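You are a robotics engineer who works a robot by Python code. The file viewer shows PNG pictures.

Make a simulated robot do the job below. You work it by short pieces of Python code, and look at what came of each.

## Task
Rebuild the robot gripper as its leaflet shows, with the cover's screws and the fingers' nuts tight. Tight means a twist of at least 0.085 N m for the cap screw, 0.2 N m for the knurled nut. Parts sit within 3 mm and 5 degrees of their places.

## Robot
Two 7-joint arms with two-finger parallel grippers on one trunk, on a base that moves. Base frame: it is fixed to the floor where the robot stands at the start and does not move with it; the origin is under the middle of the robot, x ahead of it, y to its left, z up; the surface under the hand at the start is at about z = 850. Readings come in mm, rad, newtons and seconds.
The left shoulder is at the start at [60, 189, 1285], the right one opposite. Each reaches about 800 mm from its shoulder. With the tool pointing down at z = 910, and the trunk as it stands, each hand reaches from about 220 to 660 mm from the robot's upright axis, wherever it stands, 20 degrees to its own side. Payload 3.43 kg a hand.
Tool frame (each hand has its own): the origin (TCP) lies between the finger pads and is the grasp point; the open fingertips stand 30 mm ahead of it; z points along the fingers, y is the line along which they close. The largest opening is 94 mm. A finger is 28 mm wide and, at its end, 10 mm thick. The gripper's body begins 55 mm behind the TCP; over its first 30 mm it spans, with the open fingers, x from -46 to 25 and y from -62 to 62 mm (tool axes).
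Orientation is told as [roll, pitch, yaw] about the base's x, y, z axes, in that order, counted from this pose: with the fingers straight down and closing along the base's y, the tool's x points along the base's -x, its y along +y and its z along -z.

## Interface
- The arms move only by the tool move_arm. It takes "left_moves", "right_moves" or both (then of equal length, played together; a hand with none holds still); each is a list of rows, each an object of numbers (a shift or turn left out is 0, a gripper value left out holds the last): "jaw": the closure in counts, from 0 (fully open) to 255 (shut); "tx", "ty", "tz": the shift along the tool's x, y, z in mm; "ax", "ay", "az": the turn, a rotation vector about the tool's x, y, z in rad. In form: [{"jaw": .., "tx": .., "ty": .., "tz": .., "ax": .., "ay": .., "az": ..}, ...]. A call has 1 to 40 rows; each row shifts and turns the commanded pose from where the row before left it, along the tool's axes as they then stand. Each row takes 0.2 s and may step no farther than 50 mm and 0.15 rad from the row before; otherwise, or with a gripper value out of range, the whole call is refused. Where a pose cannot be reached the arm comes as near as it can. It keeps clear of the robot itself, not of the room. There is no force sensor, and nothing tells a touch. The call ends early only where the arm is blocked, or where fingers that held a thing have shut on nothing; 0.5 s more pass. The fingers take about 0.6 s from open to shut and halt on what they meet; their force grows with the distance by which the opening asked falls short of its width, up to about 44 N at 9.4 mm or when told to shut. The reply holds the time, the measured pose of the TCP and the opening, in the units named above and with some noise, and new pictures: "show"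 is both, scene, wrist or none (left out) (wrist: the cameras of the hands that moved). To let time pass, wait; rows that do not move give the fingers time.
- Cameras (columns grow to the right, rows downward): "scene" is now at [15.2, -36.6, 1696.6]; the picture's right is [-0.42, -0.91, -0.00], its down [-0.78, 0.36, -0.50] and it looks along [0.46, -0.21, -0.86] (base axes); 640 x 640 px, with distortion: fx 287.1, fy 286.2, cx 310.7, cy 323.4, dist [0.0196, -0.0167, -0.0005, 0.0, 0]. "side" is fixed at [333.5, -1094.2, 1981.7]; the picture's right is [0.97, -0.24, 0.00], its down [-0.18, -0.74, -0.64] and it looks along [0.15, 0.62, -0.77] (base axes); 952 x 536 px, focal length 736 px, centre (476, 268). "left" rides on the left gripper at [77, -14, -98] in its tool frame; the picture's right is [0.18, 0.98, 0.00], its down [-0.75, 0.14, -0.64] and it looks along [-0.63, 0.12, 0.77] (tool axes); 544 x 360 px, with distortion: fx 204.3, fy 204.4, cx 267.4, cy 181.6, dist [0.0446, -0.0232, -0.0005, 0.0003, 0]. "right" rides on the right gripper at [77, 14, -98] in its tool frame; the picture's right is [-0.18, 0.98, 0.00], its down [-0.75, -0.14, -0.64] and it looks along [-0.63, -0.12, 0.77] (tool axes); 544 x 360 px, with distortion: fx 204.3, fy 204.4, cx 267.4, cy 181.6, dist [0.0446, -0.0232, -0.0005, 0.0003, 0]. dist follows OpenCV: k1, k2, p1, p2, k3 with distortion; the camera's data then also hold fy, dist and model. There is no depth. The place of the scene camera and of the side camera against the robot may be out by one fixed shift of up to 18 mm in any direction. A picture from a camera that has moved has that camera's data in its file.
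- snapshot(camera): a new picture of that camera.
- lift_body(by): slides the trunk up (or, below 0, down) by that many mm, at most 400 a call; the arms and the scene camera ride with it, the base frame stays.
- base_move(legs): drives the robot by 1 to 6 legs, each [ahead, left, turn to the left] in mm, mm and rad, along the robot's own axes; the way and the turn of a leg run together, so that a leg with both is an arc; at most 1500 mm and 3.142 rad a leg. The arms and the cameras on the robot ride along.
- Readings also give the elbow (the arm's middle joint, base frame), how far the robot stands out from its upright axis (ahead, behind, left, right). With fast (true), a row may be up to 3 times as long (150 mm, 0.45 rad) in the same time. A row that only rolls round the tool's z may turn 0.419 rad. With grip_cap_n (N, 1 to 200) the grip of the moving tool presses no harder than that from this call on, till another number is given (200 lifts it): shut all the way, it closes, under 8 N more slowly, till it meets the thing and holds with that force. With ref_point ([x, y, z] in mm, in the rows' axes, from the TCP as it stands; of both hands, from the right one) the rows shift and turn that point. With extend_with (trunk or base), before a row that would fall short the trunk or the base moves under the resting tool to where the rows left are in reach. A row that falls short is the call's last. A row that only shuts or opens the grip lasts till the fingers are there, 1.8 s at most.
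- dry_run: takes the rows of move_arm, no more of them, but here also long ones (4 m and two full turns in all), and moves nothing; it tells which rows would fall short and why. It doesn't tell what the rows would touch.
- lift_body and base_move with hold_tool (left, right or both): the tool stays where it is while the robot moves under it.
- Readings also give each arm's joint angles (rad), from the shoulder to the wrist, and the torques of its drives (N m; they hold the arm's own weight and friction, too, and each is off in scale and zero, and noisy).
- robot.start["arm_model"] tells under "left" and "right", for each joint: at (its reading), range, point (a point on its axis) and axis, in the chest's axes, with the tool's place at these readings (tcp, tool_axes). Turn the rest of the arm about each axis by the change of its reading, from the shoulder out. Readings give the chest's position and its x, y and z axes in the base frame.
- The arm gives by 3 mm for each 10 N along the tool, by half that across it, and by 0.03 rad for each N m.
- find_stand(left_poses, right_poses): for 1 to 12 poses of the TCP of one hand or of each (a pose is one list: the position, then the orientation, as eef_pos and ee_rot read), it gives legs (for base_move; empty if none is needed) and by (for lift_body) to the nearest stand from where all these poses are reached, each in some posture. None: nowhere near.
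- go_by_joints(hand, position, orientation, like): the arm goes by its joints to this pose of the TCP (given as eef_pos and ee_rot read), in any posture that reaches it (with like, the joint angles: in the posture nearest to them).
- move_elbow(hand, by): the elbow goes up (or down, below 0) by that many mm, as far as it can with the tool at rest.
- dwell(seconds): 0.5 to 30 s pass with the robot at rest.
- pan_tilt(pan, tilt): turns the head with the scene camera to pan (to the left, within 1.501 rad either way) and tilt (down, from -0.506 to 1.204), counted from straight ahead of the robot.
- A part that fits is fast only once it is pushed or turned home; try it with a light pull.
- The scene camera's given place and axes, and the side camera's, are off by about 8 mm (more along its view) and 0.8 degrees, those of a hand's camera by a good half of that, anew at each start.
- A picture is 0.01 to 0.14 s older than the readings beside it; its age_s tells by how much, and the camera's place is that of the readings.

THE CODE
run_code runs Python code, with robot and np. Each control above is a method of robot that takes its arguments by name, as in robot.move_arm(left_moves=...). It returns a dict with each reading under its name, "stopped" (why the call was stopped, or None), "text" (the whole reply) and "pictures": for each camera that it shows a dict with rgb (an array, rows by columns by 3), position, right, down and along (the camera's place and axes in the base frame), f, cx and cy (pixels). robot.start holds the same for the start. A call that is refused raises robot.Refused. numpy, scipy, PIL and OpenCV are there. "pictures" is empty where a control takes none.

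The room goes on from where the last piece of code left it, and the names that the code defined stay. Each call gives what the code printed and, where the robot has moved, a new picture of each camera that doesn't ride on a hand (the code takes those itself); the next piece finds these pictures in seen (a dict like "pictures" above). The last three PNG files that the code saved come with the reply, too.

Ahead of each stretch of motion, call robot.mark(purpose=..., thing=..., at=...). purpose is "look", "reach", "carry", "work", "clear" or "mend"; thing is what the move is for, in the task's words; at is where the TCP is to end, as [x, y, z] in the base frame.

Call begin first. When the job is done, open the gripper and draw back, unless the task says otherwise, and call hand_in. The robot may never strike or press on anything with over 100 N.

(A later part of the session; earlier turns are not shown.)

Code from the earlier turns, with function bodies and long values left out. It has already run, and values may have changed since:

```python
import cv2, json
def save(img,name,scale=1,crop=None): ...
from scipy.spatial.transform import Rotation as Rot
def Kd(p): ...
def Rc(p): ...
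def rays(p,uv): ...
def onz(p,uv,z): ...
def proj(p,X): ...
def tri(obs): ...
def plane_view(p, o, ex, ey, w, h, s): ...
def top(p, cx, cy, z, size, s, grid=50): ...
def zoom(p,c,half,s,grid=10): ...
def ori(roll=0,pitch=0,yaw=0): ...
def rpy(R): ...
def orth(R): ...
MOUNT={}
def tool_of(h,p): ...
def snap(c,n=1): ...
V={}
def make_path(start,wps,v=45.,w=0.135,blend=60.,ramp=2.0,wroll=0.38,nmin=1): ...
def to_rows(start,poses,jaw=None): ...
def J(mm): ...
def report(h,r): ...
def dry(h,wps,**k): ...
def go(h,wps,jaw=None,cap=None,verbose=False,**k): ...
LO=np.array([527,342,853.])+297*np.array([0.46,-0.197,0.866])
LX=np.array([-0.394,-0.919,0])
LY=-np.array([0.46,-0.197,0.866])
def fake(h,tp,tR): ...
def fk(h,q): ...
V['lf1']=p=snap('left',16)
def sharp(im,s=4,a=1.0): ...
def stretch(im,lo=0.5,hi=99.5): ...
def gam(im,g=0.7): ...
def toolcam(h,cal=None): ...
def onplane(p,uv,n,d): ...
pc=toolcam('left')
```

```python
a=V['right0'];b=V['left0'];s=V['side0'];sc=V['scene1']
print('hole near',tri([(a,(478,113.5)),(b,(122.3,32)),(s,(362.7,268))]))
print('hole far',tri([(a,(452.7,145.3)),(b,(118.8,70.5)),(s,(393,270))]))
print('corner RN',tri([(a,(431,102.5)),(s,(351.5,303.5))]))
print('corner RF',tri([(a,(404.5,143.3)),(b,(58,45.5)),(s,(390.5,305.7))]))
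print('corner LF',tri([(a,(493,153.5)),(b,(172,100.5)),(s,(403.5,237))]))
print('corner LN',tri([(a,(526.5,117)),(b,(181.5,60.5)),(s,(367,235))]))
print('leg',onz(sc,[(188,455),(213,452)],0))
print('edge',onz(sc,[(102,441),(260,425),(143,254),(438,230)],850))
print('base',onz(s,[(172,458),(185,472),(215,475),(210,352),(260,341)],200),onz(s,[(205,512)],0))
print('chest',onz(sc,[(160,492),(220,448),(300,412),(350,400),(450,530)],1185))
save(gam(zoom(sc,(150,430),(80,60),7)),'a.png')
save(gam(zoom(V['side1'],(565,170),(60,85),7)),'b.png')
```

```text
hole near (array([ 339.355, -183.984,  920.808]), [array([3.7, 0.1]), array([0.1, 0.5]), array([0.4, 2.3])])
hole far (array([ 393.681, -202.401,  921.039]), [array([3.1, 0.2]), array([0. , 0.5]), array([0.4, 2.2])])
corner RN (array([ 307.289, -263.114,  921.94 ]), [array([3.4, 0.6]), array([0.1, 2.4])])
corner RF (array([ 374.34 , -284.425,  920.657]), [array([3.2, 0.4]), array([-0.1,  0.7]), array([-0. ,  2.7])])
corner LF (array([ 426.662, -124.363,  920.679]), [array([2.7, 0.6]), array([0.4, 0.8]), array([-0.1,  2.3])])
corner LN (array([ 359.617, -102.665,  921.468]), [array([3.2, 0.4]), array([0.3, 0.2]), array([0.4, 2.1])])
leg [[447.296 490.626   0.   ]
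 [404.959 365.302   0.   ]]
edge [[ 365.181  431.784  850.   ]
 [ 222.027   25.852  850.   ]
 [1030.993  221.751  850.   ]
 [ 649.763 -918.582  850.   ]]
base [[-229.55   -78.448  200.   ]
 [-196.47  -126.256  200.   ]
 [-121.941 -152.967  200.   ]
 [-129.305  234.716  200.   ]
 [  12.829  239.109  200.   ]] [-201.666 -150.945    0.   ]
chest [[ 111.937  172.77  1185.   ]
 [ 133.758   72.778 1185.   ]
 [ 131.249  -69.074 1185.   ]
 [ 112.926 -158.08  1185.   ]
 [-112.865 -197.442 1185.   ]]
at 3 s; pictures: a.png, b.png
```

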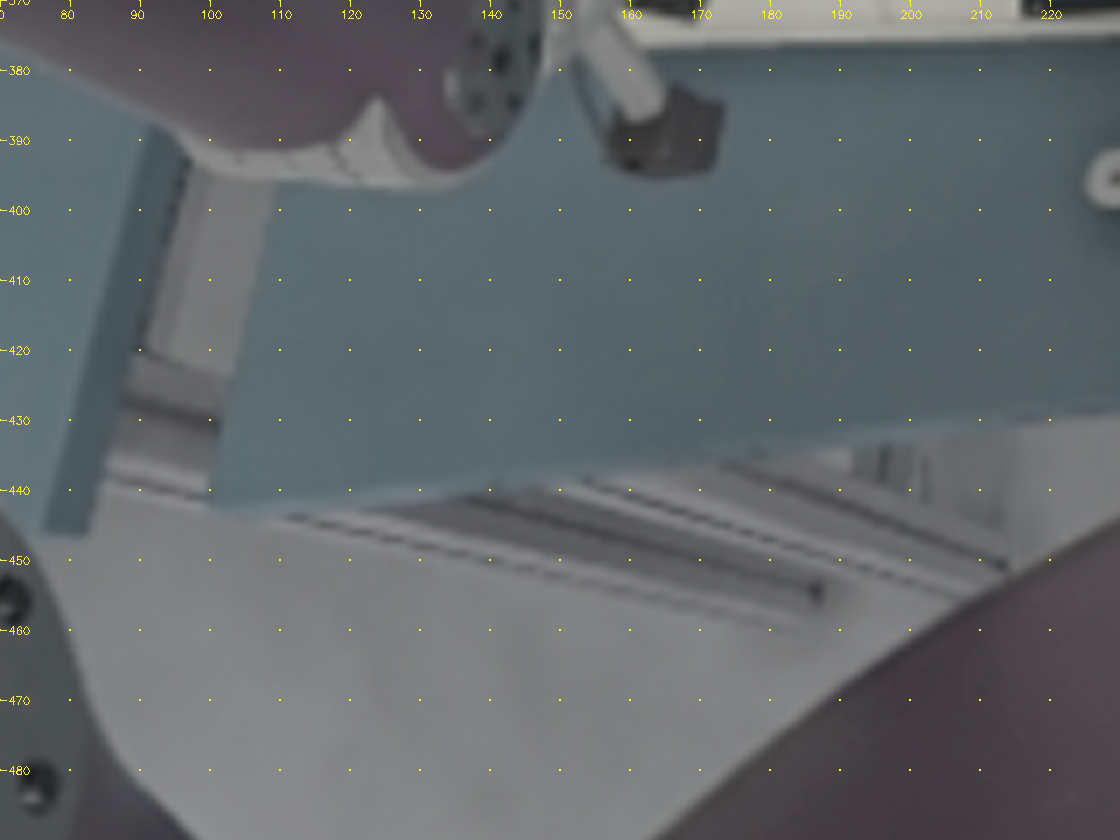

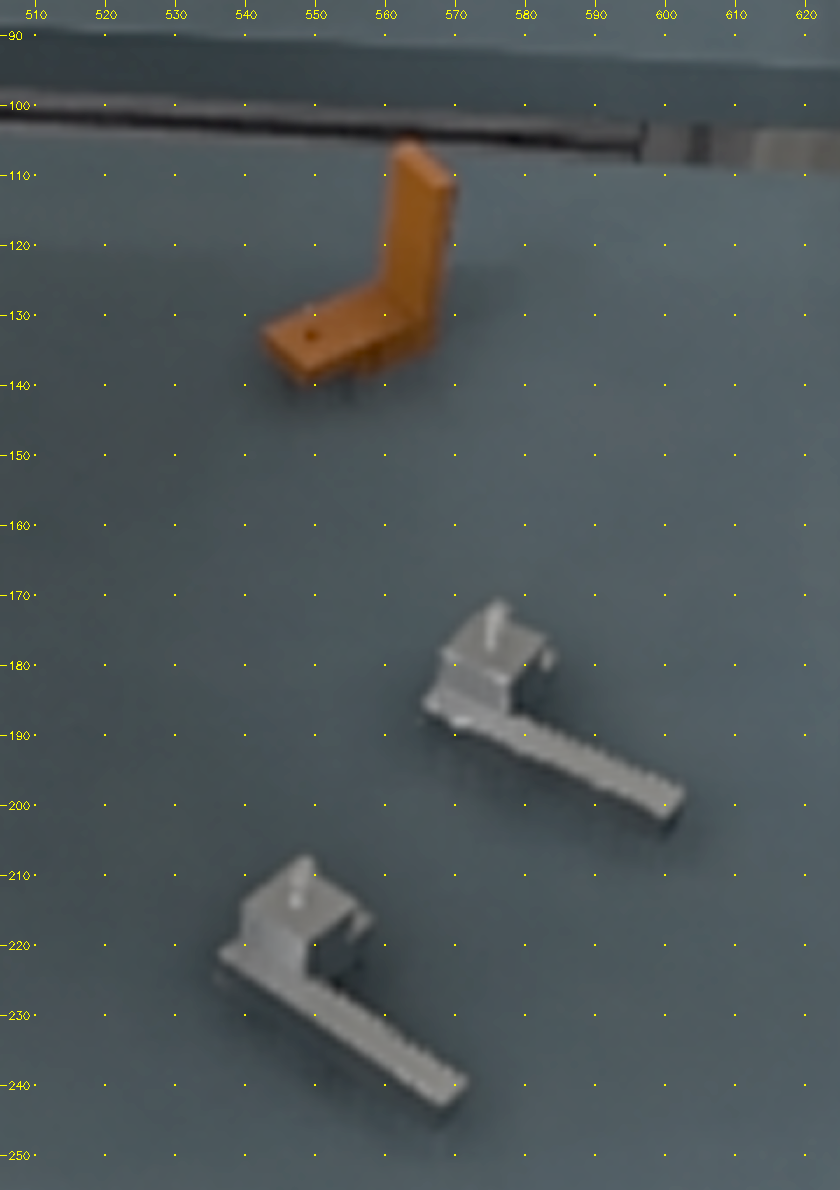

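```python
g=onz(V['right1'],(372.8,110.3),862); print(g)
YH=-0.315
robot.mark(purpose='reach',thing='pinion',at=[321,-326,883])
r=go('right',[([321,-326,985],ori(0,0,YH))],jaw=J(46),verbose=True)
V['r2']=p=snap('right',8)
save(gam(p['rgb']),'a.png',2.6)
```

```text
[ 329.818 -327.371  862.   ]
right t=5.2 at [ 321.  -324.7  983.3] rpy [-0.004 -0.003 -0.31 ] err [-0.05  1.28 -1.74] rot [-0.005 -0.001  0.004] gap 46.2 stopped=None
  q [0.482, 0.557, 0.557, 1.972, -0.052, 0.054, -0.117] tau [-1.82, -8.51, -5.39, -0.39, 0.4, -0.03, 0.01]
at 5 s; pictures: scene, side, a.png
```

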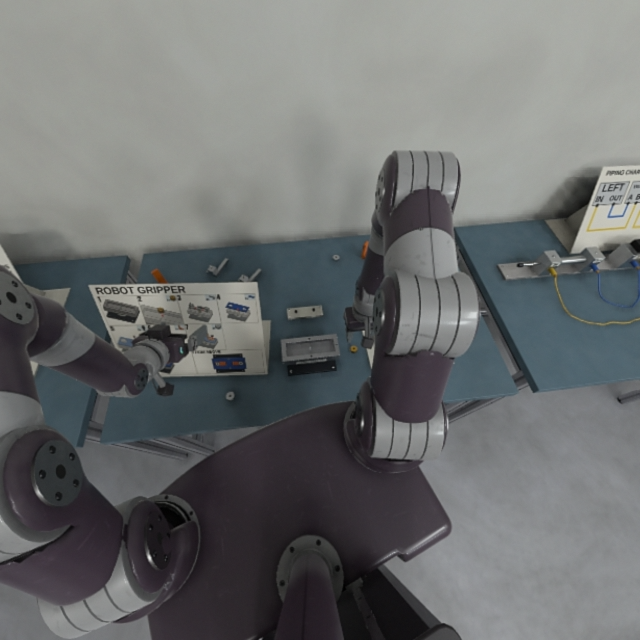

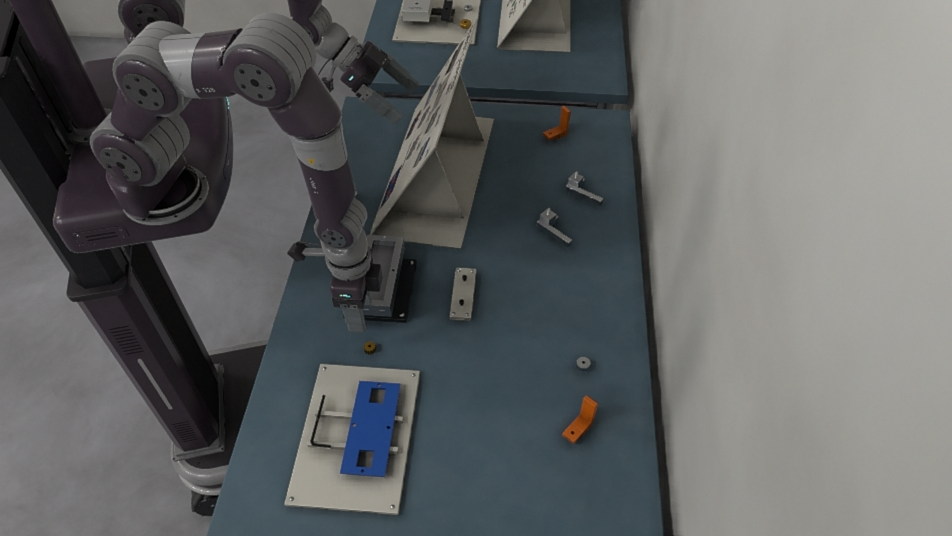

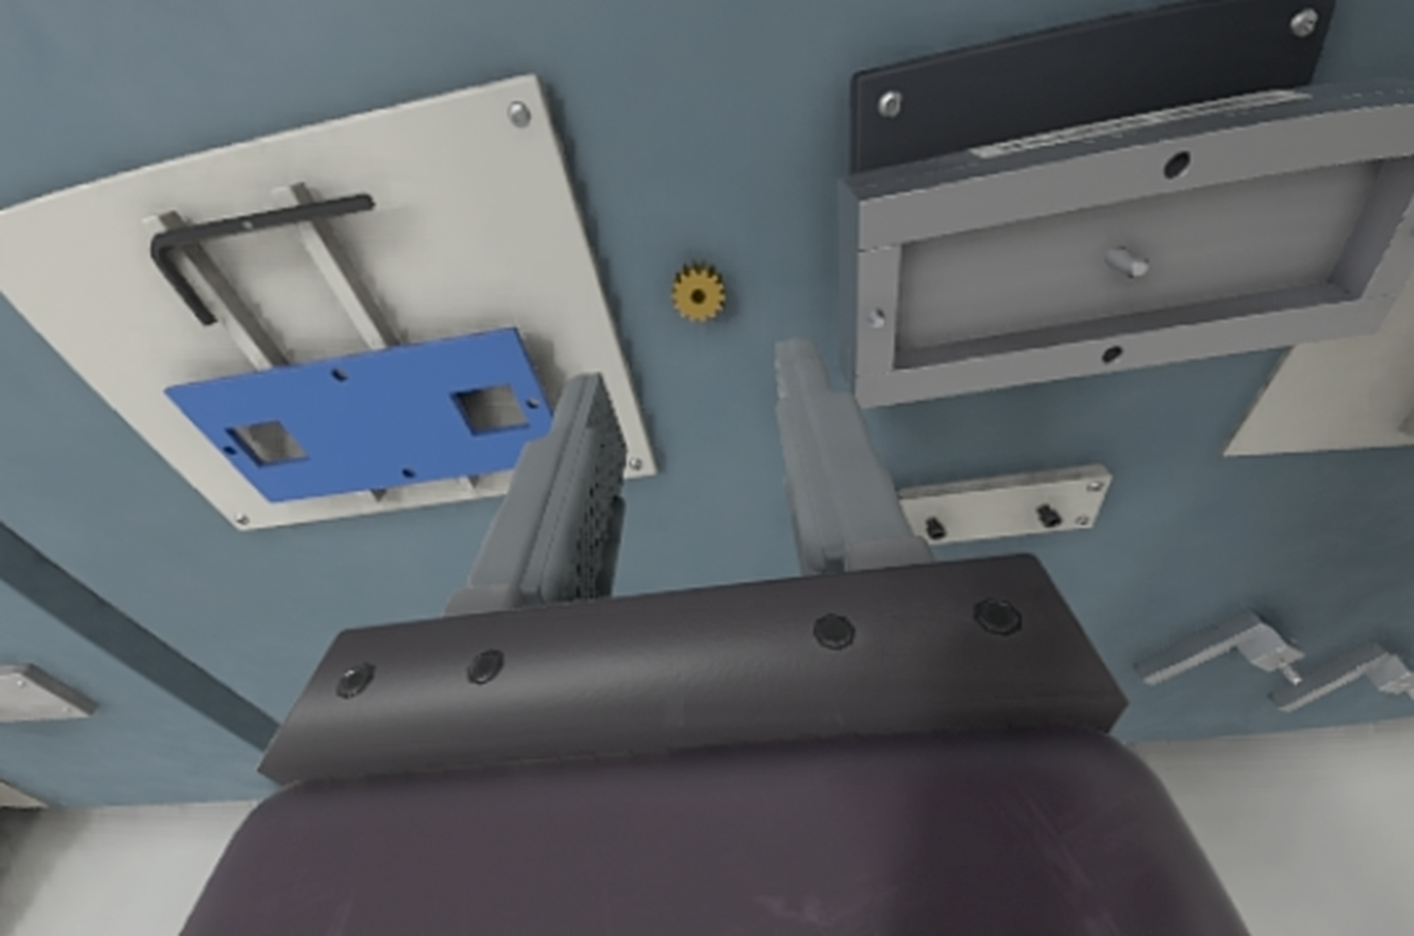

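```python
from scipy.optimize import least_squares
from scipy.ndimage import map_coordinates, gaussian_filter
X={}; PRI={}   # parameters and priors (mean, sigma)
def par(name,val,sig=None):
    X[name]=np.atleast_1d(np.array(val,float))
    if sig is not None: PRI[name]=(X[name].copy(),np.broadcast_to(np.array(sig,float),X[name].shape).copy())
    elif name in PRI: del PRI[name]
par('left',np.zeros(6),[3,3,3,.006,.006,.006]);par('right',np.zeros(6),[3,3,3,.006,.006,.006])
par('side',np.zeros(6),[12,12,12,.01,.01,.01]);par('scene',np.zeros(6),[12,12,12,.01,.01,.01])
for k,gp in [('left0',94),('right0',94),('right1',94),('lf1',94),('r2',46)]: V[k]['gap']=gp
def cam(v,x=None):
    x=x or X; p=dict(V[v] if isinstance(v,str) else v); c=p['cam']; cal=x[c]
    if c in MOUNT:
        t,Rm=MOUNT[c]; R=p['tR']@cv2.Rodrigues(cal[3:6])[0]@Rm; pos=p['tp']+p['tR']@(t+cal[:3])
    else:
        R=orth(Rc(p)); pos=p['position']+R@cal[:3]; R=R@cv2.Rodrigues(cal[3:6])[0]
    p.update(position=pos,right=R[:,0],down=R[:,1],along=R[:,2]); return p
def Rz(a): c,s=np.cos(a),np.sin(a); return np.array([[c,-s,0],[s,c,0],[0,0,1]])
def place(pose,L):
    R=Rz(pose[3])
    if len(pose)>4: R=cv2.Rodrigues(np.array([pose[4],pose[5],0.]))[0]@R
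    return np.array(L,float)@R.T+pose[:3]
def gmask(v,grow=3):
    p=V[v]; m=np.zeros(p['rgb'].shape[:2],np.uint8)
    if p['cam'] not in MOUNT: return m
    pc=toolcam(p['cam'],X[p['cam']]); g=p['gap']/2
    for s in(-1,1):
        for (xx,y0,y1,z0,z1) in [(14,0,9,0,30),(15,0,14,-45,4),(17,2,16,-58,-40)]:
            c=[[a*xx,s*(g+b),z] for a in(-1,1) for b in(y0,y1) for z in(z0,z1)]
            cv2.fillConvexPoly(m,cv2.convexHull(proj(pc,c).astype(np.int32)),1)
    poly=np.array([(131,241),(398,211),(436,270),(480,360),(66,360),(97,296)])
    if p['cam']=='left': poly=np.array([(403,244),(122,212),(76,274),(28,360),(462,360),(438,303)])
    cv2.fillConvexPoly(m,cv2.convexHull(poly.astype(np.int32)),1)
    return cv2.dilate(m,np.ones((2*grow+1,2*grow+1),np.uint8))
def sample(img,uv):
    return np.stack([map_coordinates(img[...,k],[uv[...,1],uv[...,0]],order=3,mode='nearest',prefilter=False) for k in range(3)],-1)
def find_edge(v,pts3,rng=3.,thr=4.,mask=None,pol=0,step=2.5,trim=2.0):
    """pts3: dense 3D polyline. returns sub-pixel edge points"""
    c=cam(v); uv=proj(c,pts3); ok=uv[:,0]>-900; uv=uv[ok]
    if len(uv)<2: return np.zeros((0,2))
    s=np.r_[0,np.cumsum(np.linalg.norm(np.diff(uv,axis=0),axis=1))]
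    if s[-1]<2*trim+1: return np.zeros((0,2))
    ss=np.linspace(trim,s[-1]-trim,int(np.clip((s[-1]-2*trim)/step+1,2,40)))
    f=lambda q:np.c_[np.interp(q,s,uv[:,0]),np.interp(q,s,uv[:,1])]
    q=f(ss); t=f(ss+0.5)-f(ss-0.5); t/=np.linalg.norm(t,axis=1,keepdims=True); n=np.c_[-t[:,1],t[:,0]]
    H,W=c['rgb'].shape[:2]; ok=(q[:,0]>3)&(q[:,0]<W-4)&(q[:,1]>3)&(q[:,1]<H-4); q=q[ok];n=n[ok]
    if mask is not None and len(q): ok=mask[q[:,1].astype(int),q[:,0].astype(int)]==0; q=q[ok];n=n[ok]
    if not len(q): return np.zeros((0,2))
    d=np.arange(-rng-0.5,rng+0.51,0.1)
    pr=sample(c['rgbf'],q[:,None]+d[None,:,None]*n[:,None])
    gv=pr[:,10:]-pr[:,:-10]; g=np.linalg.norm(gv,axis=2)/np.sqrt(3); dd=d[5:-5]
    if pol: g=np.maximum(0,pol*gv.mean(2))
    i=g.argmax(1); ok=(g.max(1)>thr)&(i>0)&(i<len(dd)-1)
    return (q+dd[i][:,None]*n)[ok]
OBS={}  # key -> dict
MOD={}  # name -> (function(x) giving local or world geometry, [param names])
def geo(m,x,v=None):
    return MOD[m][0](x,v)
def add_pt(v,m,key,uv,sig=0.3):
    K,d=Kd(V[v]); n=cv2.undistortPointsIter(np.array(uv,float).reshape(-1,1,2),K,d,None,None,(3,50,1e-9)).reshape(-1,2)
    OBS[(v,m,key)]=dict(t='p',uv=np.array([uv],float),n=n,sig=sig)
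def dense(g):
    g=np.array(g)
    return g[0]+np.linspace(0,1,30)[:,None]*(g[1]-g[0]) if len(g)==2 else g
def add_edges(v,m,keys=None,sig=0.3,usemask=True,**k):
    G=geo(m,X,v); mk=gmask(v) if usemask is True else (None if usemask is False else usemask); K,d=Kd(V[v])
    for key,g in G.items():
        if np.ndim(g)==1: continue
        if keys is not None and not any(key.startswith(a) for a in keys): continue
        uv=find_edge(v,dense(g),mask=mk,**(dict(k,trim=0.5,step=1.5) if len(g)>2 else k))
        if len(uv)<2: OBS.pop((v,m,key),None); continue
        n=cv2.undistortPointsIter(uv.reshape(-1,1,2),K,d,None,None,(3,50,1e-9)).reshape(-1,2)
        OBS[(v,m,key)]=dict(t='l' if len(g)==2 else 'c',uv=uv,n=n,sig=sig*max(1,np.sqrt(len(uv)/(3 if len(g)==2 else 6))))
def res_one(o,c,g):
    R=Rc(c); q=(g-c['position'])@R; f=c['f']
    if o['t']=='p': return (q[:2]/q[2]-o['n'][0])*f
    if o['t']=='l':
        a,b=q; l=np.array([a[1]*b[2]-a[2]*b[1],a[2]*b[0]-a[0]*b[2],a[0]*b[1]-a[1]*b[0]]); return (o['n']@l[:2]+l[2])/np.hypot(l[0],l[1])*f
    u=q[:,:2]/q[:,2:]; mid=(u[1:]+u[:-1])/2; t=u[1:]-u[:-1]; t/=np.linalg.norm(t,axis=1,keepdims=True)
    i=((o['n'][:,None]-mid[None])**2).sum(2).argmin(1); e=o['n']-mid[i]
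    return (e[:,1]*t[i,0]-e[:,0]*t[i,1])*f
def solve(names=None,sel=None,show=True,rob=0.4):
    keys=[k for k in OBS if sel is None or sel(k)]
    if names is None:
        names=sorted(set([V[k[0]]['cam'] for k in keys]+[n for k in keys for n in MOD[k[1]][1]]))
    dep={k:set([V[k[0]]['cam']]+MOD[k[1]][1]) for k in keys}
    keys=[k for k in keys if dep[k]&set(names)]
    idx=np.r_[0,np.cumsum([len(X[n]) for n in names])]
    def unpack(z):
        x=dict(X); x.update({n:z[idx[i]:idx[i+1]] for i,n in enumerate(names)}); return x
    def rs(x,ks):
        C={};G={};out={}
        for k in ks:
            v,m,key=k; gk=(m,v if len(MOD[m])>2 else None)
            if v not in C: C[v]=cam(v,x)
            if gk not in G: G[gk]=geo(m,x,v)
            out[k]=res_one(OBS[k],C[v],G[gk][key])
        return out
    z=np.concatenate([X[n] for n in names])
    for it in range(14):
        r0=rs(unpack(z),keys); off=dict(zip(keys,np.r_[0,np.cumsum([len(r0[k]) for k in keys])])); r=np.concatenate([r0[k] for k in keys])
        sg=np.concatenate([np.full(len(r0[k]),OBS[k]['sig']) for k in keys])
        rb=np.concatenate([np.full(len(r0[k]),max(rob,2*OBS[k]['sig']) if OBS[k]['t']=='p' else rob) for k in keys])*max(1,8/2**it)
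        w=1/np.sqrt(1+(r/rb)**2)/sg
        if it in(0,1,2,4,7,11):
            Jm=np.zeros((len(r),len(z)))
            for i,n in enumerate(names):
                ks=[k for k in keys if n in dep[k]]
                for j in range(idx[i],idx[i+1]):
                    z2=z.copy(); z2[j]+=1e-5; r1=rs(unpack(z2),ks)
                    for k in ks: Jm[off[k]:off[k]+len(r0[k]),j]=np.clip((r1[k]-r0[k])/1e-5,-3000,3000)
        A=(Jm*w[:,None]).T@(Jm*w[:,None]); b=(Jm*w[:,None]).T@(r*w)
        for i,n in enumerate(names):
            s=slice(idx[i],idx[i+1])
            if n in PRI: A[s,s]+=np.diag(1/PRI[n][1]**2); b[s]+=(z[s]-PRI[n][0])/PRI[n][1]**2
            else: A[s,s]+=np.eye(idx[i+1]-idx[i])*1e-4
        z=z-np.linalg.solve(A,b)
    X.update({n:v.copy() for n,v in unpack(z).items()}); sd=np.sqrt(np.diag(np.linalg.inv(A)))
    r0=rs(X,keys)
    if show:
        for i,n in enumerate(names): print(n,np.array2string(X[n],precision=4),'+-',np.array2string(sd[idx[i]:idx[i+1]],precision=3))
        by={}
        for k in keys: by.setdefault(k[0],[]).append(r0[k])
        print('median |res|',{v:round(float(np.median(np.abs(np.concatenate(a)))),2) for v,a in by.items()})
    return r0
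def overlay(v,models,c=None,half=None,s=2.6,g=0.7,obs=True,grid=0,keys=None):
    cc=cam(v); H,W=cc['rgb'].shape[:2]
    if c is None: c=(W/2,H/2); half=(W/2,H/2)
    if len(c)==3: c=proj(cc,c)
    hx,hy=(half,half) if np.isscalar(half) else half
    im=np.ascontiguousarray(zoom(gam(cc['rgb'],g),c,half,s,grid)); o=np.array([c[0]-hx,c[1]-hy])
    for m in models:
        for key,gg in geo(m,X,v).items():
            if keys is not None and not any(key.startswith(a) for a in keys): continue
            if np.ndim(gg)==1:
                q=(proj(cc,gg)-o)*s; cv2.drawMarker(im,tuple(int(round(a)) for a in q),(255,0,0),cv2.MARKER_CROSS,7,1)
            else:
                uv=proj(cc,dense(gg)); uv=uv[uv[:,0]>-900]
                if len(uv)>1: cv2.polylines(im,[np.round((uv-o)*s*16).astype(np.int32)],False,(255,0,0),1,cv2.LINE_AA,4)
            if obs and (v,m,key) in OBS:
                for q in (OBS[(v,m,key)]['uv']-o)*s: cv2.circle(im,tuple(int(round(a)) for a in q),1,(0,255,0),-1)
    return im
def rect(pre,x0,x1,y0,y1,z):
    return {pre+'N':[[x0,y0,z],[x0,y1,z]],pre+'F':[[x1,y1,z],[x1,y0,z]],pre+'R':[[x1,y0,z],[x0,y0,z]],pre+'L':[[x0,y1,z],[x1,y1,z]]}
_t=np.linspace(0,2*np.pi,41); _c=np.c_[np.cos(_t),np.sin(_t),0*_t]
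def circ(x,y,z,r): return _c*r+[x,y,z]
def placed(pose,d):
    R=Rz(pose[3])
    if len(pose)>4: R=cv2.Rodrigues(np.array([pose[4],pose[5],0.]))[0]@R
    return {k:np.asarray(v,float)@R.T+pose[:3] for k,v in d.items()}
par('H',[367,-193,920,-0.315]); par('Hd',[35,84,22,73,28.7,2.7,78.5,3,-14,-2],3)
def m_house(x,v=None):
    W,L,w,l,hs,hr,dy,dz,fz,pz=x['Hd']
    d={**rect('o',-W,W,-L,L,0),**rect('i',-w,w,-l,l,0),**rect('f',-w,w,-l,l,fz),'hN':circ(-hs,0,0,hr),'hF':circ(hs,0,0,hr),
       'pN':[-hs,0,0],'pF':[hs,0,0],'cRN':[-W,-L,0],'cRF':[W,-L,0],'cLF':[W,L,0],'cLN':[-W,L,0],'dR':[0,-dy,dz],'dL':[0,dy,dz],'pin':[0,0,pz]}
    return placed(x['H'],d)
MOD['house']=(m_house,['H','Hd'])
par('T',[277,-483,856,-0.315]); par('Td',[88,130],10)
def m_tray(x,v=None):
    W,L=x['Td']; return placed(x['T'],{**rect('o',-W,W,-L,L,0),'cRN':[-W,-L,0],'cRF':[W,-L,0],'cLF':[W,L,0],'cLN':[-W,L,0]})
MOD['tray']=(m_tray,['T','Td'])
par('C',[303,-492,880,-0.315]); par('Cd',[35,84,12.5,46,72,28.7,3,78.5,2.5],3)
def cover_local(x):
    W,L,w,y0,y1,hs,hr,dy,dr=x['Cd']
    return {**rect('o',-W,W,-L,L,0),**rect('wl',-w,w,y0,y1,0),**rect('wr',-w,w,-y1,-y0,0),'hN':circ(-hs,0,0,hr),'hF':circ(hs,0,0,hr),'hL':circ(0,dy,0,dr),'hR':circ(0,-dy,0,dr),
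      'cRN':[-W,-L,0],'cRF':[W,-L,0],'cLF':[W,L,0],'cLN':[-W,L,0]}
MOD['cover']=(lambda x,v=None:placed(x['C'],cover_local(x)),['C','Cd'])
for v,d in {'right0':{'pN':(478,113.5),'pF':(452.7,145.3),'cRN':(431,102.5),'cRF':(404.5,143.3),'cLF':(493,153.5),'cLN':(526.5,117)},
 'left0':{'pN':(122.3,32),'pF':(118.8,70.5),'cRF':(58,45.5),'cLF':(172,100.5),'cLN':(181.5,60.5)},
 'side0':{'pN':(362.7,268),'pF':(393,270),'cRN':(351.5,303.5),'cRF':(390.5,305.7),'cLF':(403.5,237),'cLN':(367,235)},
 'r2':{'pN':(452.5,63),'pF':(427.7,136),'cRN':(330.5,77),'cRF':(329,157)}}.items():
    for k,uv in d.items(): add_pt(v,'house',k,uv,1.5)
for v,d in {'right0':{'cRN':(206,28.5),'cLN':(370.5,54.5),'cRF':(211.5,138)},'side0':{'cRN':(285,505),'cRF':(398.5,513),'cLF':(420,370.5),'cLN':(320,364)},'r2':{'cLN':(206,29),'cLF':(252.5,181.5),'cRF':(92,203.5)}}.items():
    for k,uv in d.items(): add_pt(v,'tray',k,uv,1.5)
for v,d in {'right0':{'cRN':(238,92.5),'cLN':(333,104.5),'cRF':(236.5,132),'cLF':(322,141.5)},'side0':{'cRN':(340,473),'cRF':(385,476),'cLF':(400,383.5),'cLN':(359,381)},'r2':{'cRN':(63,149),'cLN':(198,126),'cRF':(104,193)}}.items():
    for k,uv in d.items(): add_pt(v,'cover',k,uv,1.5)
solve();
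save(overlay('r2',['house','tray','cover']),'a.png');save(overlay('right0',['house','tray','cover']),'b.png')
```

```text
C [ 306.9683 -494.242   870.7088   -0.3133] +- [2.385 2.667 3.271 0.009]
Cd [35.884 84.581 12.5   46.    72.    28.7    3.    78.5    2.5  ] +- [0.744 0.87  3.    3.    3.    3.    3.    3.    3.   ]
H [ 367.596  -196.8144  913.0006   -0.3183] +- [2.344 2.271 3.481 0.007]
Hd [ 35.6626  84.8166  22.      73.      28.9641   2.7     78.5      3.     -14.      -2.    ] +- [0.632 0.875 3.    3.    0.662 3.    3.    3.    3.    3.   ]
T [ 280.5829 -493.76    856.2805   -0.3177] +- [2.445 2.643 3.491 0.006]
Td [ 89.2803 129.1655] +- [0.905 0.934]
left [ 0.206   0.1294  0.5067 -0.0008  0.0005 -0.0006] +- [2.41  2.594 2.724 0.005 0.005 0.005]
right [ 1.1162 -0.0341 -0.8932  0.0064  0.0038  0.0037] +- [2.349 2.394 2.684 0.004 0.004 0.004]
side [ 2.6012  6.0118  2.5439 -0.0036  0.     -0.0044] +- [8.408 8.689 7.199 0.006 0.006 0.006]
median |res| {'right0': 0.29, 'left0': 0.14, 'side0': 0.23, 'r2': 0.19}
at 5 s; pictures: a.png, b.png
```

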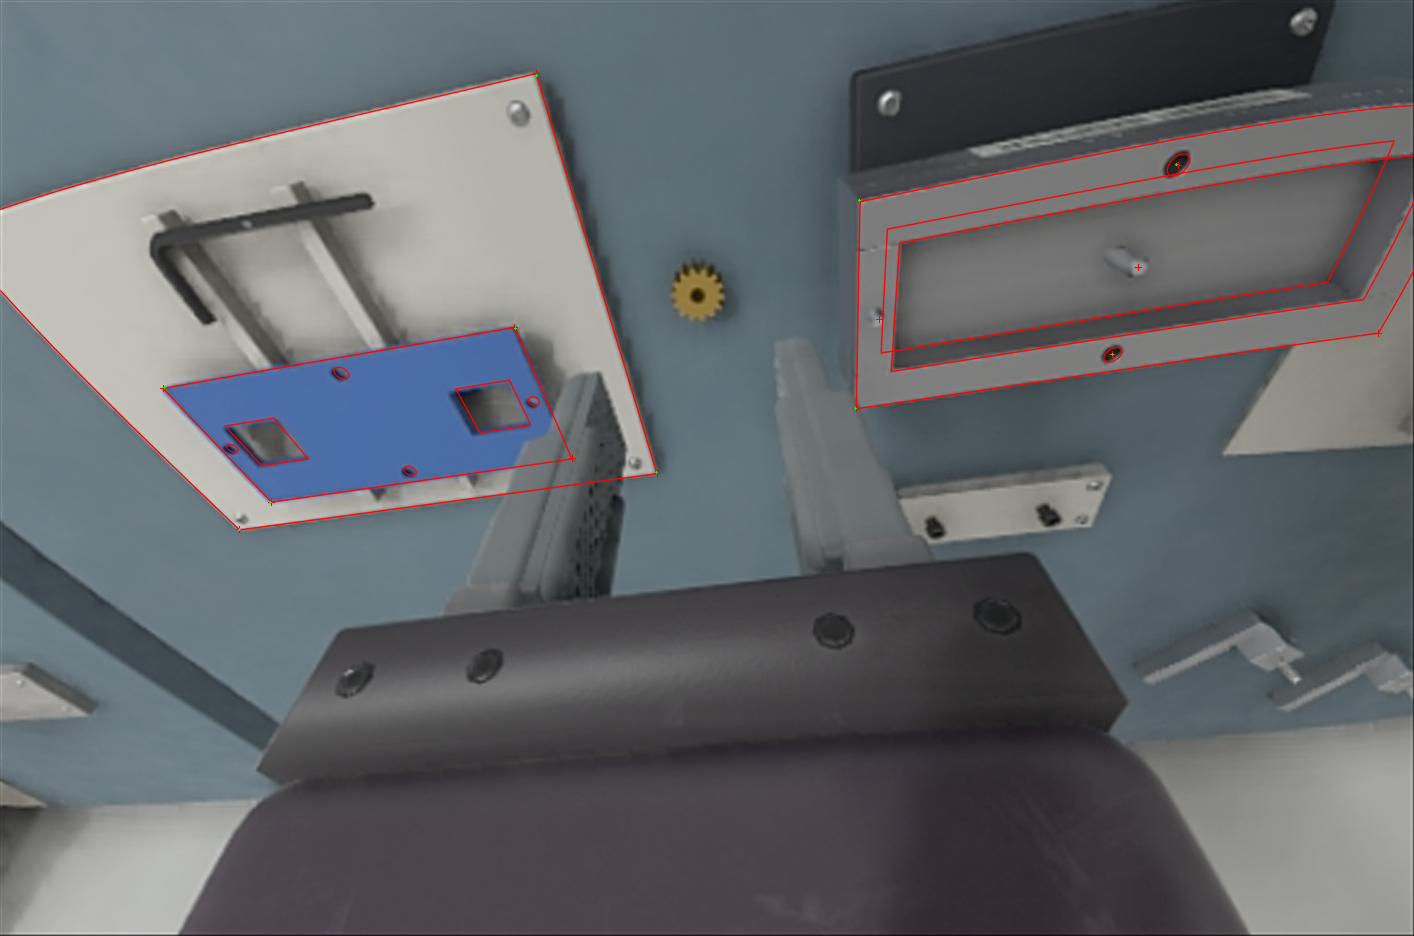

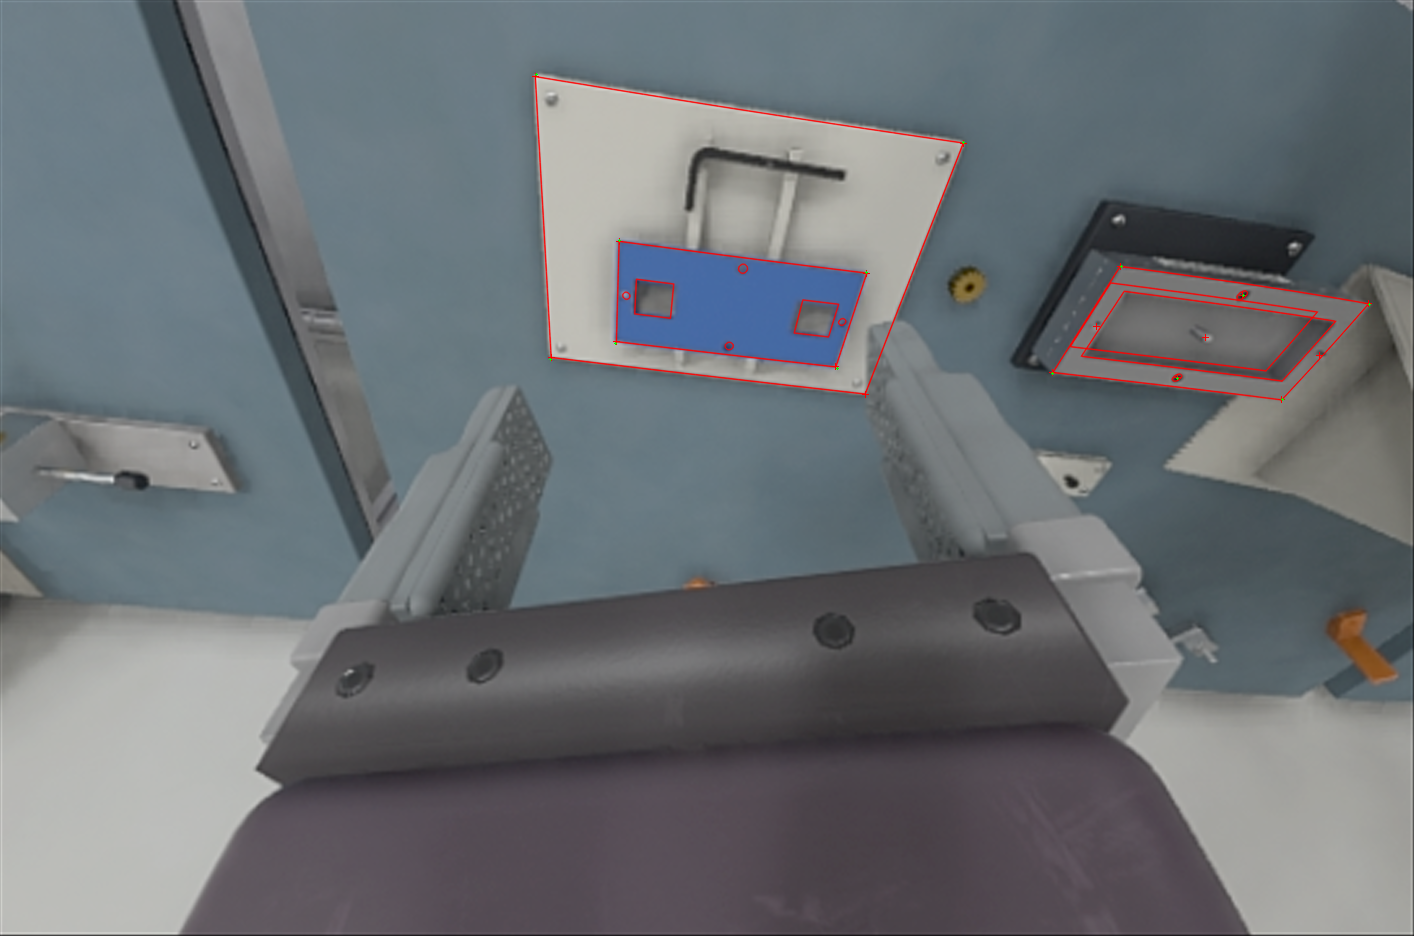

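```python
par('Fd',[14,30,0],[0.5,0.4,0.3])
def m_fing(x,v):
    a,zt,dg=x['Fd']; g=V[v]['gap']/2+dg; d={}
    for s,n in((-1,'m'),(1,'p')):
        d['tip'+n]=[[a-3,s*g,zt],[-a+3,s*g,zt]]; d['far'+n]=[[-a,s*g,zt-3],[-a,s*g,zt-20]]; d['near'+n]=[[a,s*g,zt-3],[a,s*g,zt-22]]
    return {k:np.array(q)@V[v]['tR'].T+V[v]['tp'] for k,q in d.items()}
MOD['fing']=(m_fing,['Fd'],True)
V['r2']['gap']=46.1
par('G',list(tri([(cam('r2'),(268.3,114)),(cam('right0'),(372.8,110.3))])[0])+[0]); par('Gd',[2.8,12,12],2); print(X['G'])
MOD['gear']=(lambda x,v=None:placed(x['G'],{'h':circ(0,0,0,x['Gd'][0]),'o':circ(0,0,0,x['Gd'][1]),'c':[0,0,0]}),['G','Gd'])
for it in range(2):
    rg=2.5 if it==0 else 1.3
    for v in ['right0','r2','side0','left0']:
        add_edges(v,'house',['o','i','h'],rng=rg if v=='r2' else 1.3)
        if v!='left0':
            add_edges(v,'cover',['oF','h','wlN','wrN']+(['oR'] if v=='r2' else ['oL']),rng=1.3)
            add_edges(v,'tray',['oF']+{'r2':['oR'],'right0':['oR','oL'],'side0':['oL']}[v],rng=rg)
            add_edges(v,'gear',['h'],rng=1.3)
    add_edges('r2','house',['fF','fL'],rng=rg);add_edges('right0','house',['fF','fL'],rng=1.3);add_edges('left0','house',['fR'],rng=rg)
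    for v in ['right0','r2','lf1']:
        add_edges(v,'fing',['tip','far'],usemask=False,rng=(6 if v=='lf1' else 3) if it==0 else 1.5,sig=0.4)
    solve(show=it==1)
print(onz(cam('r2'),(268.3,114),X['G'][2]))
save(overlay('r2',['house','tray','cover','gear','fing'],(380,120),(170,110),4.5),'a.png');save(overlay('lf1',['fing'],(260,170),(100,60),6),'b.png');save(overlay('right0',['fing'],(270,170),(100,60),6),'c.png')
```

```text
[ 326.348 -329.951  863.172    0.   ]
C [ 306.0553 -493.7484  871.8983   -0.3213] +- [0.457 0.312 0.747 0.002]
Cd [35.8945 84.6789 12.1735 46.     72.     28.7994  2.8246 78.7272  2.3359] +- [0.214 0.254 0.157 3.    3.    0.134 0.097 0.19  0.116]
Fd [13.8062 29.9924  0.4087] +- [0.452 0.393 0.165]
G [ 326.627  -328.1488  861.6514    5.3938] +- [0.506 0.291 0.848 0.85 ]
Gd [ 2.9554 12.     12.    ] +- [0.114 2.    2.   ]
H [ 368.5621 -194.4725  911.8574   -0.3215] +- [0.625 0.248 0.853 0.002]
Hd [ 36.0981  85.0222  22.0207  72.4989  29.0051   2.8961  78.5      3.     -13.5819  -2.    ] +- [0.1   0.127 0.086 0.115 0.097 0.063 3.    3.    0.169 3.   ]
T [ 279.5989 -492.7998  856.2742   -0.3212] +- [0.592 0.372 0.808 0.002]
Td [ 89.3035 130.0426] +- [0.425 0.275]
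left [ 0.9116  1.735   1.7012 -0.0021 -0.0029 -0.0029] +- [0.631 0.312 0.695 0.001 0.002 0.002]
right [ 1.2867  3.0806 -1.7853  0.0093  0.0067  0.0083] +- [0.636 0.14  0.703 0.001 0.001 0.001]
side [ 1.3419  6.9781  0.688  -0.0028  0.0019 -0.0013] +- [4.845 5.024 2.4   0.003 0.004 0.003]
median |res| {'right0': 0.12, 'left0': 0.17, 'side0': 0.14, 'r2': 0.12, 'lf1': 0.09}
[ 327.036 -328.175  861.651]
at 5 s; pictures: a.png, b.png, c.png
```

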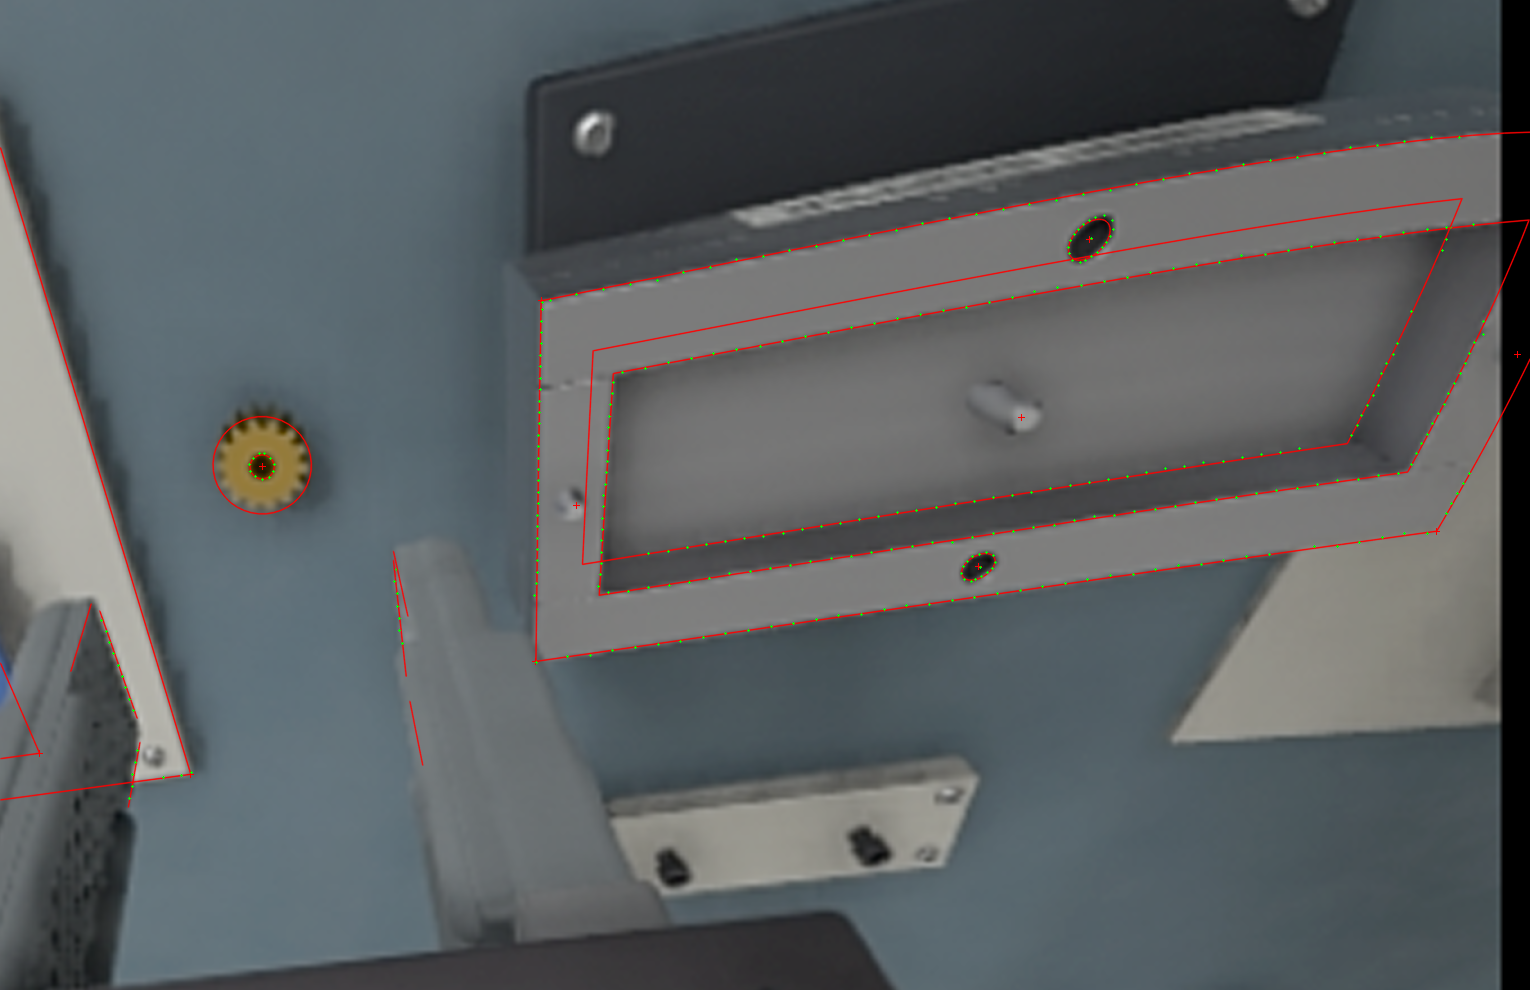

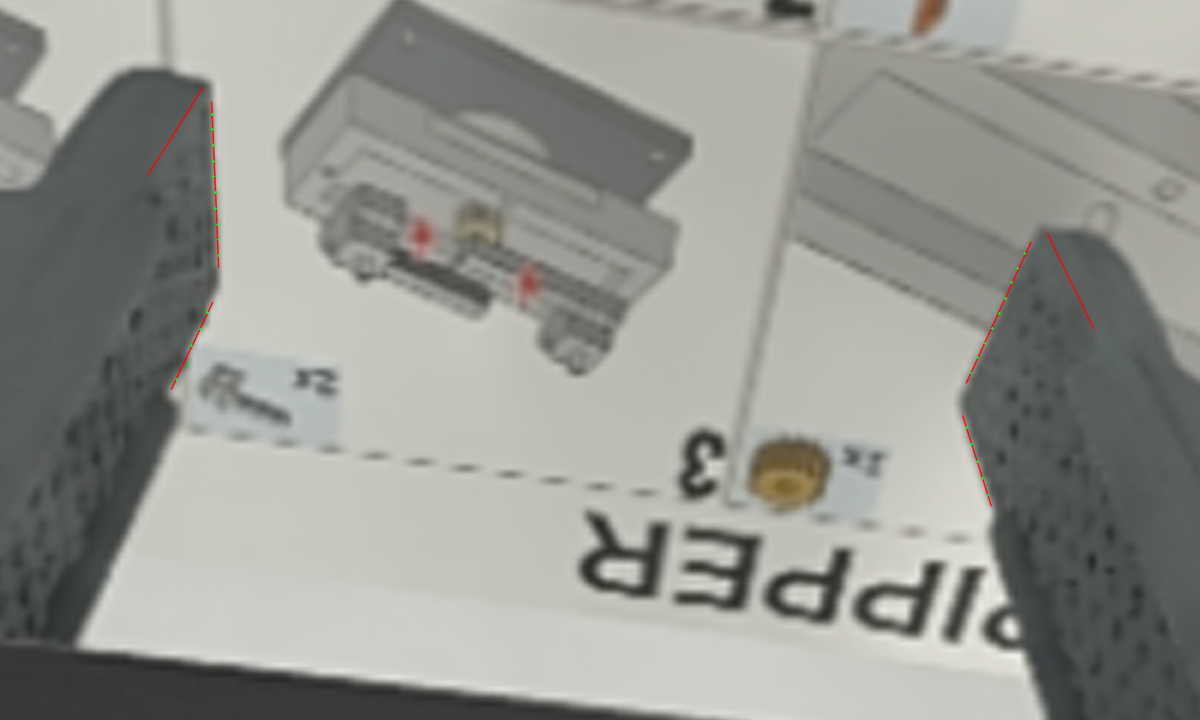

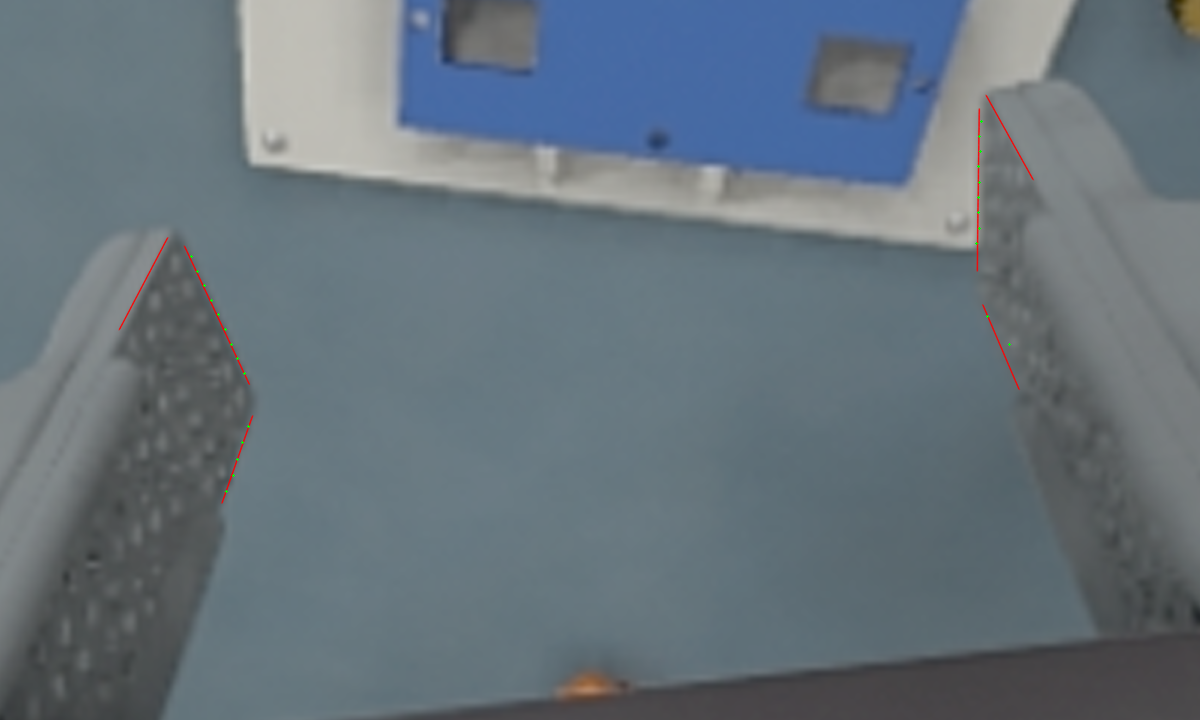

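```python
def gear_phase(v,c,r=10.8,mask=None,ang=None):
    a=np.linspace(0,2*np.pi,720,endpoint=False)
    cc=cam(v); uv=proj(cc,np.array(c)[:3]+r*np.c_[np.cos(a),np.sin(a),0*a]); s=sample(cc['rgbf'],uv); y=s[:,0]-s[:,2]
    w=np.ones(len(a)) if mask is None else (mask[uv[:,1].astype(int),uv[:,0].astype(int)]==0)*1.
    if ang is not None: w*=np.abs((a-ang[0]+np.pi)%(2*np.pi)-np.pi)<ang[1]
    y=(y-(y*w).sum()/w.sum())*w
    F={n:(y*np.exp(1j*n*a)).sum()/w.sum() for n in range(10,20)}
    return np.angle(F[14])/14,{n:round(abs(f),1) for n,f in F.items()}
ph,F=gear_phase('r2',X['G']); print(ph,F)
pt=2*np.pi/14
# tool x direction along a tooth => gap faces each pad
yw=ph+np.round((X['H'][3]-ph)/pt)*pt; print(yw)
X['G'][3]=ph
r=go('right',[([326.6,-328.6,886],ori(0,0,yw))],v=30,verbose=True)
V['r3']=p=snap('right',8); p['gap']=46.1
save(overlay('r3',['gear','fing','tray'],obs=False),'a.png')
```

```text
0.14573791090586535 {10: np.float64(0.3), 11: np.float64(0.2), 12: np.float64(0.4), 13: np.float64(0.1), 14: np.float64(1.9), 15: np.float64(0.1), 16: np.float64(0.0), 17: np.float64(0.1), 18: np.float64(0.2), 19: np.float64(0.1)}
-0.30306103960696223
right t=6.7 at [ 326.3 -328.1  883.3] rpy [ 0.     0.001 -0.3  ] err [-0.29  0.45 -2.71] rot [0.001 0.001 0.003] gap 46.2 stopped=None
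  q [0.487, 0.911, 0.565, 1.751, -0.003, -0.082, -0.18] tau [-1.55, -9.38, -4.46, 0.19, 0.16, -0.11, 0.12]
at 7 s; pictures: scene, side, a.png
```

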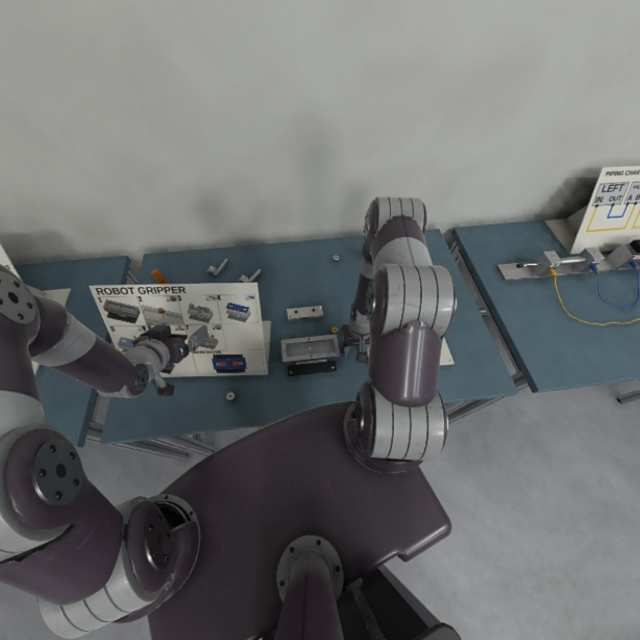

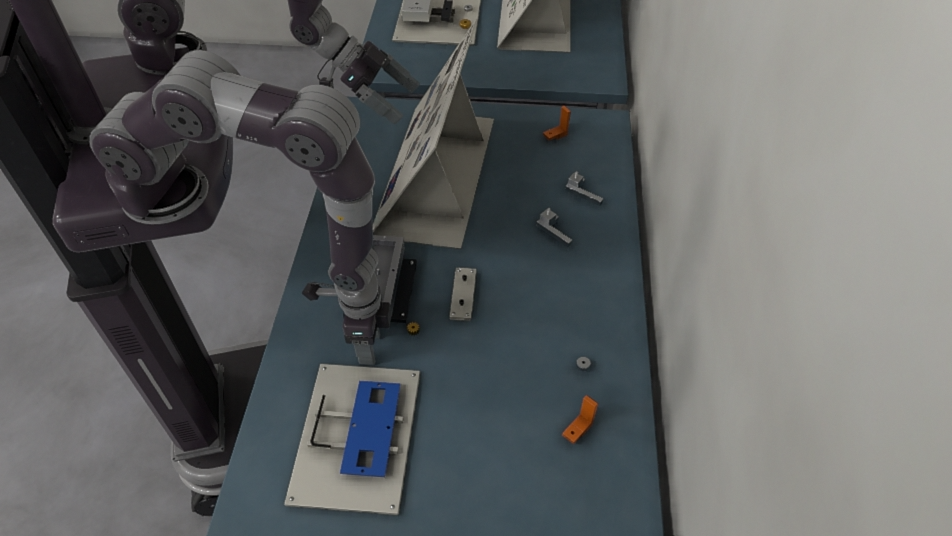

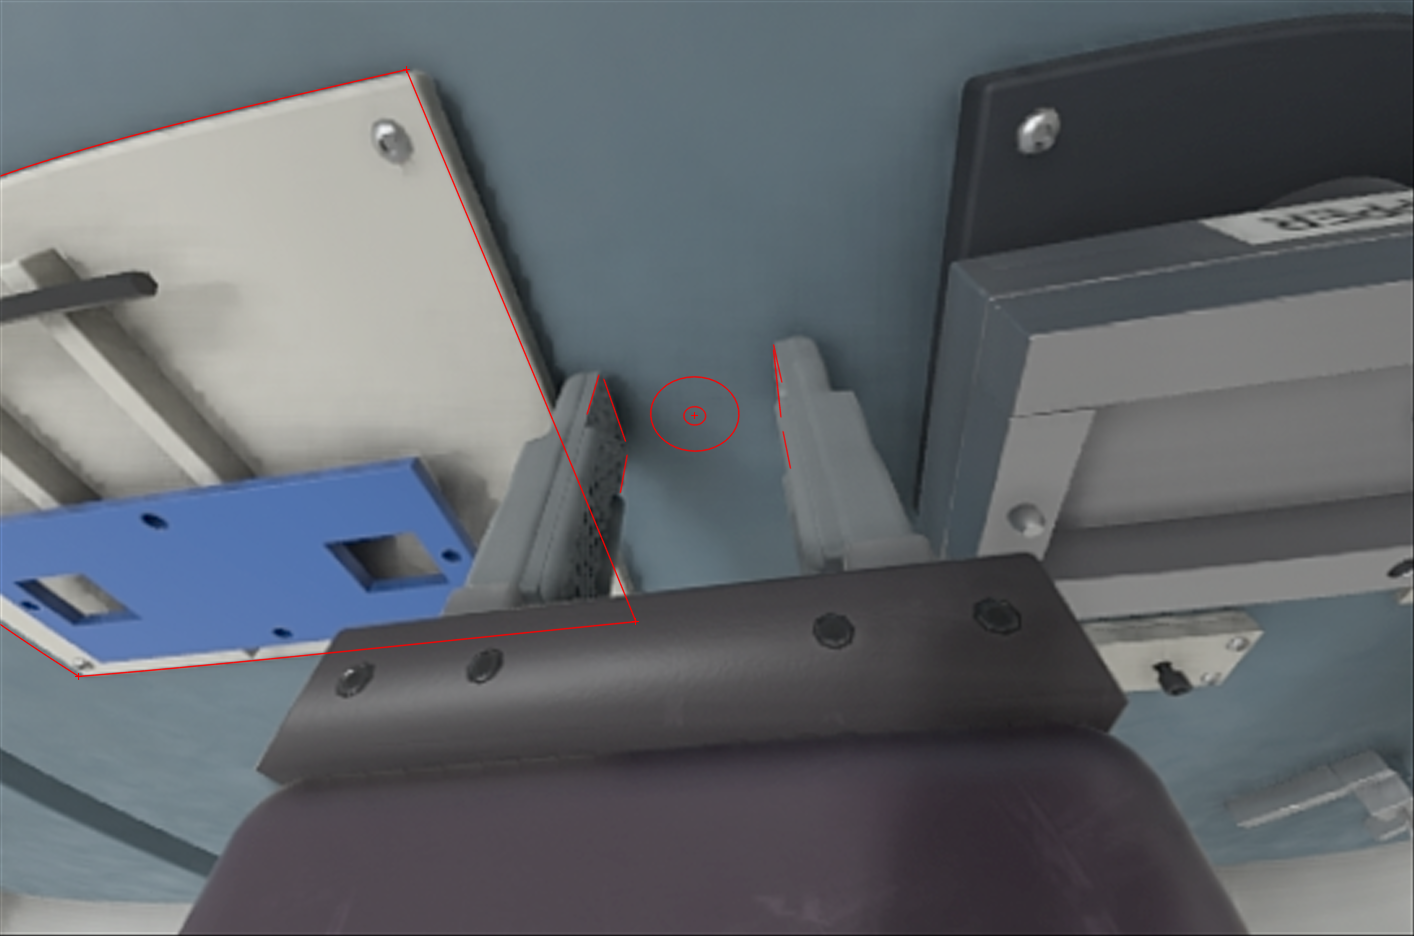

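```python
V['side2']=snap('side',8); V['scene2']=snap('scene',8)
def diffim(a,b):
    a=a['rgbf'];b=b['rgbf']; b=b*np.median(a/np.maximum(b,1),axis=(0,1)); return np.clip(np.abs(a-b)*4,0,255).astype(np.uint8)
save(diffim(V['side1'],V['side2']),'a.png',1.3)
save(zoom(gam(V['side2']['rgb']),(405,325),(45,35),12),'b.png')
print(onz(cam('side2'),(413.5,327),862))
```

```text
[ 412.626 -306.695  862.   ]
at 7 s; pictures: a.png, b.png
```

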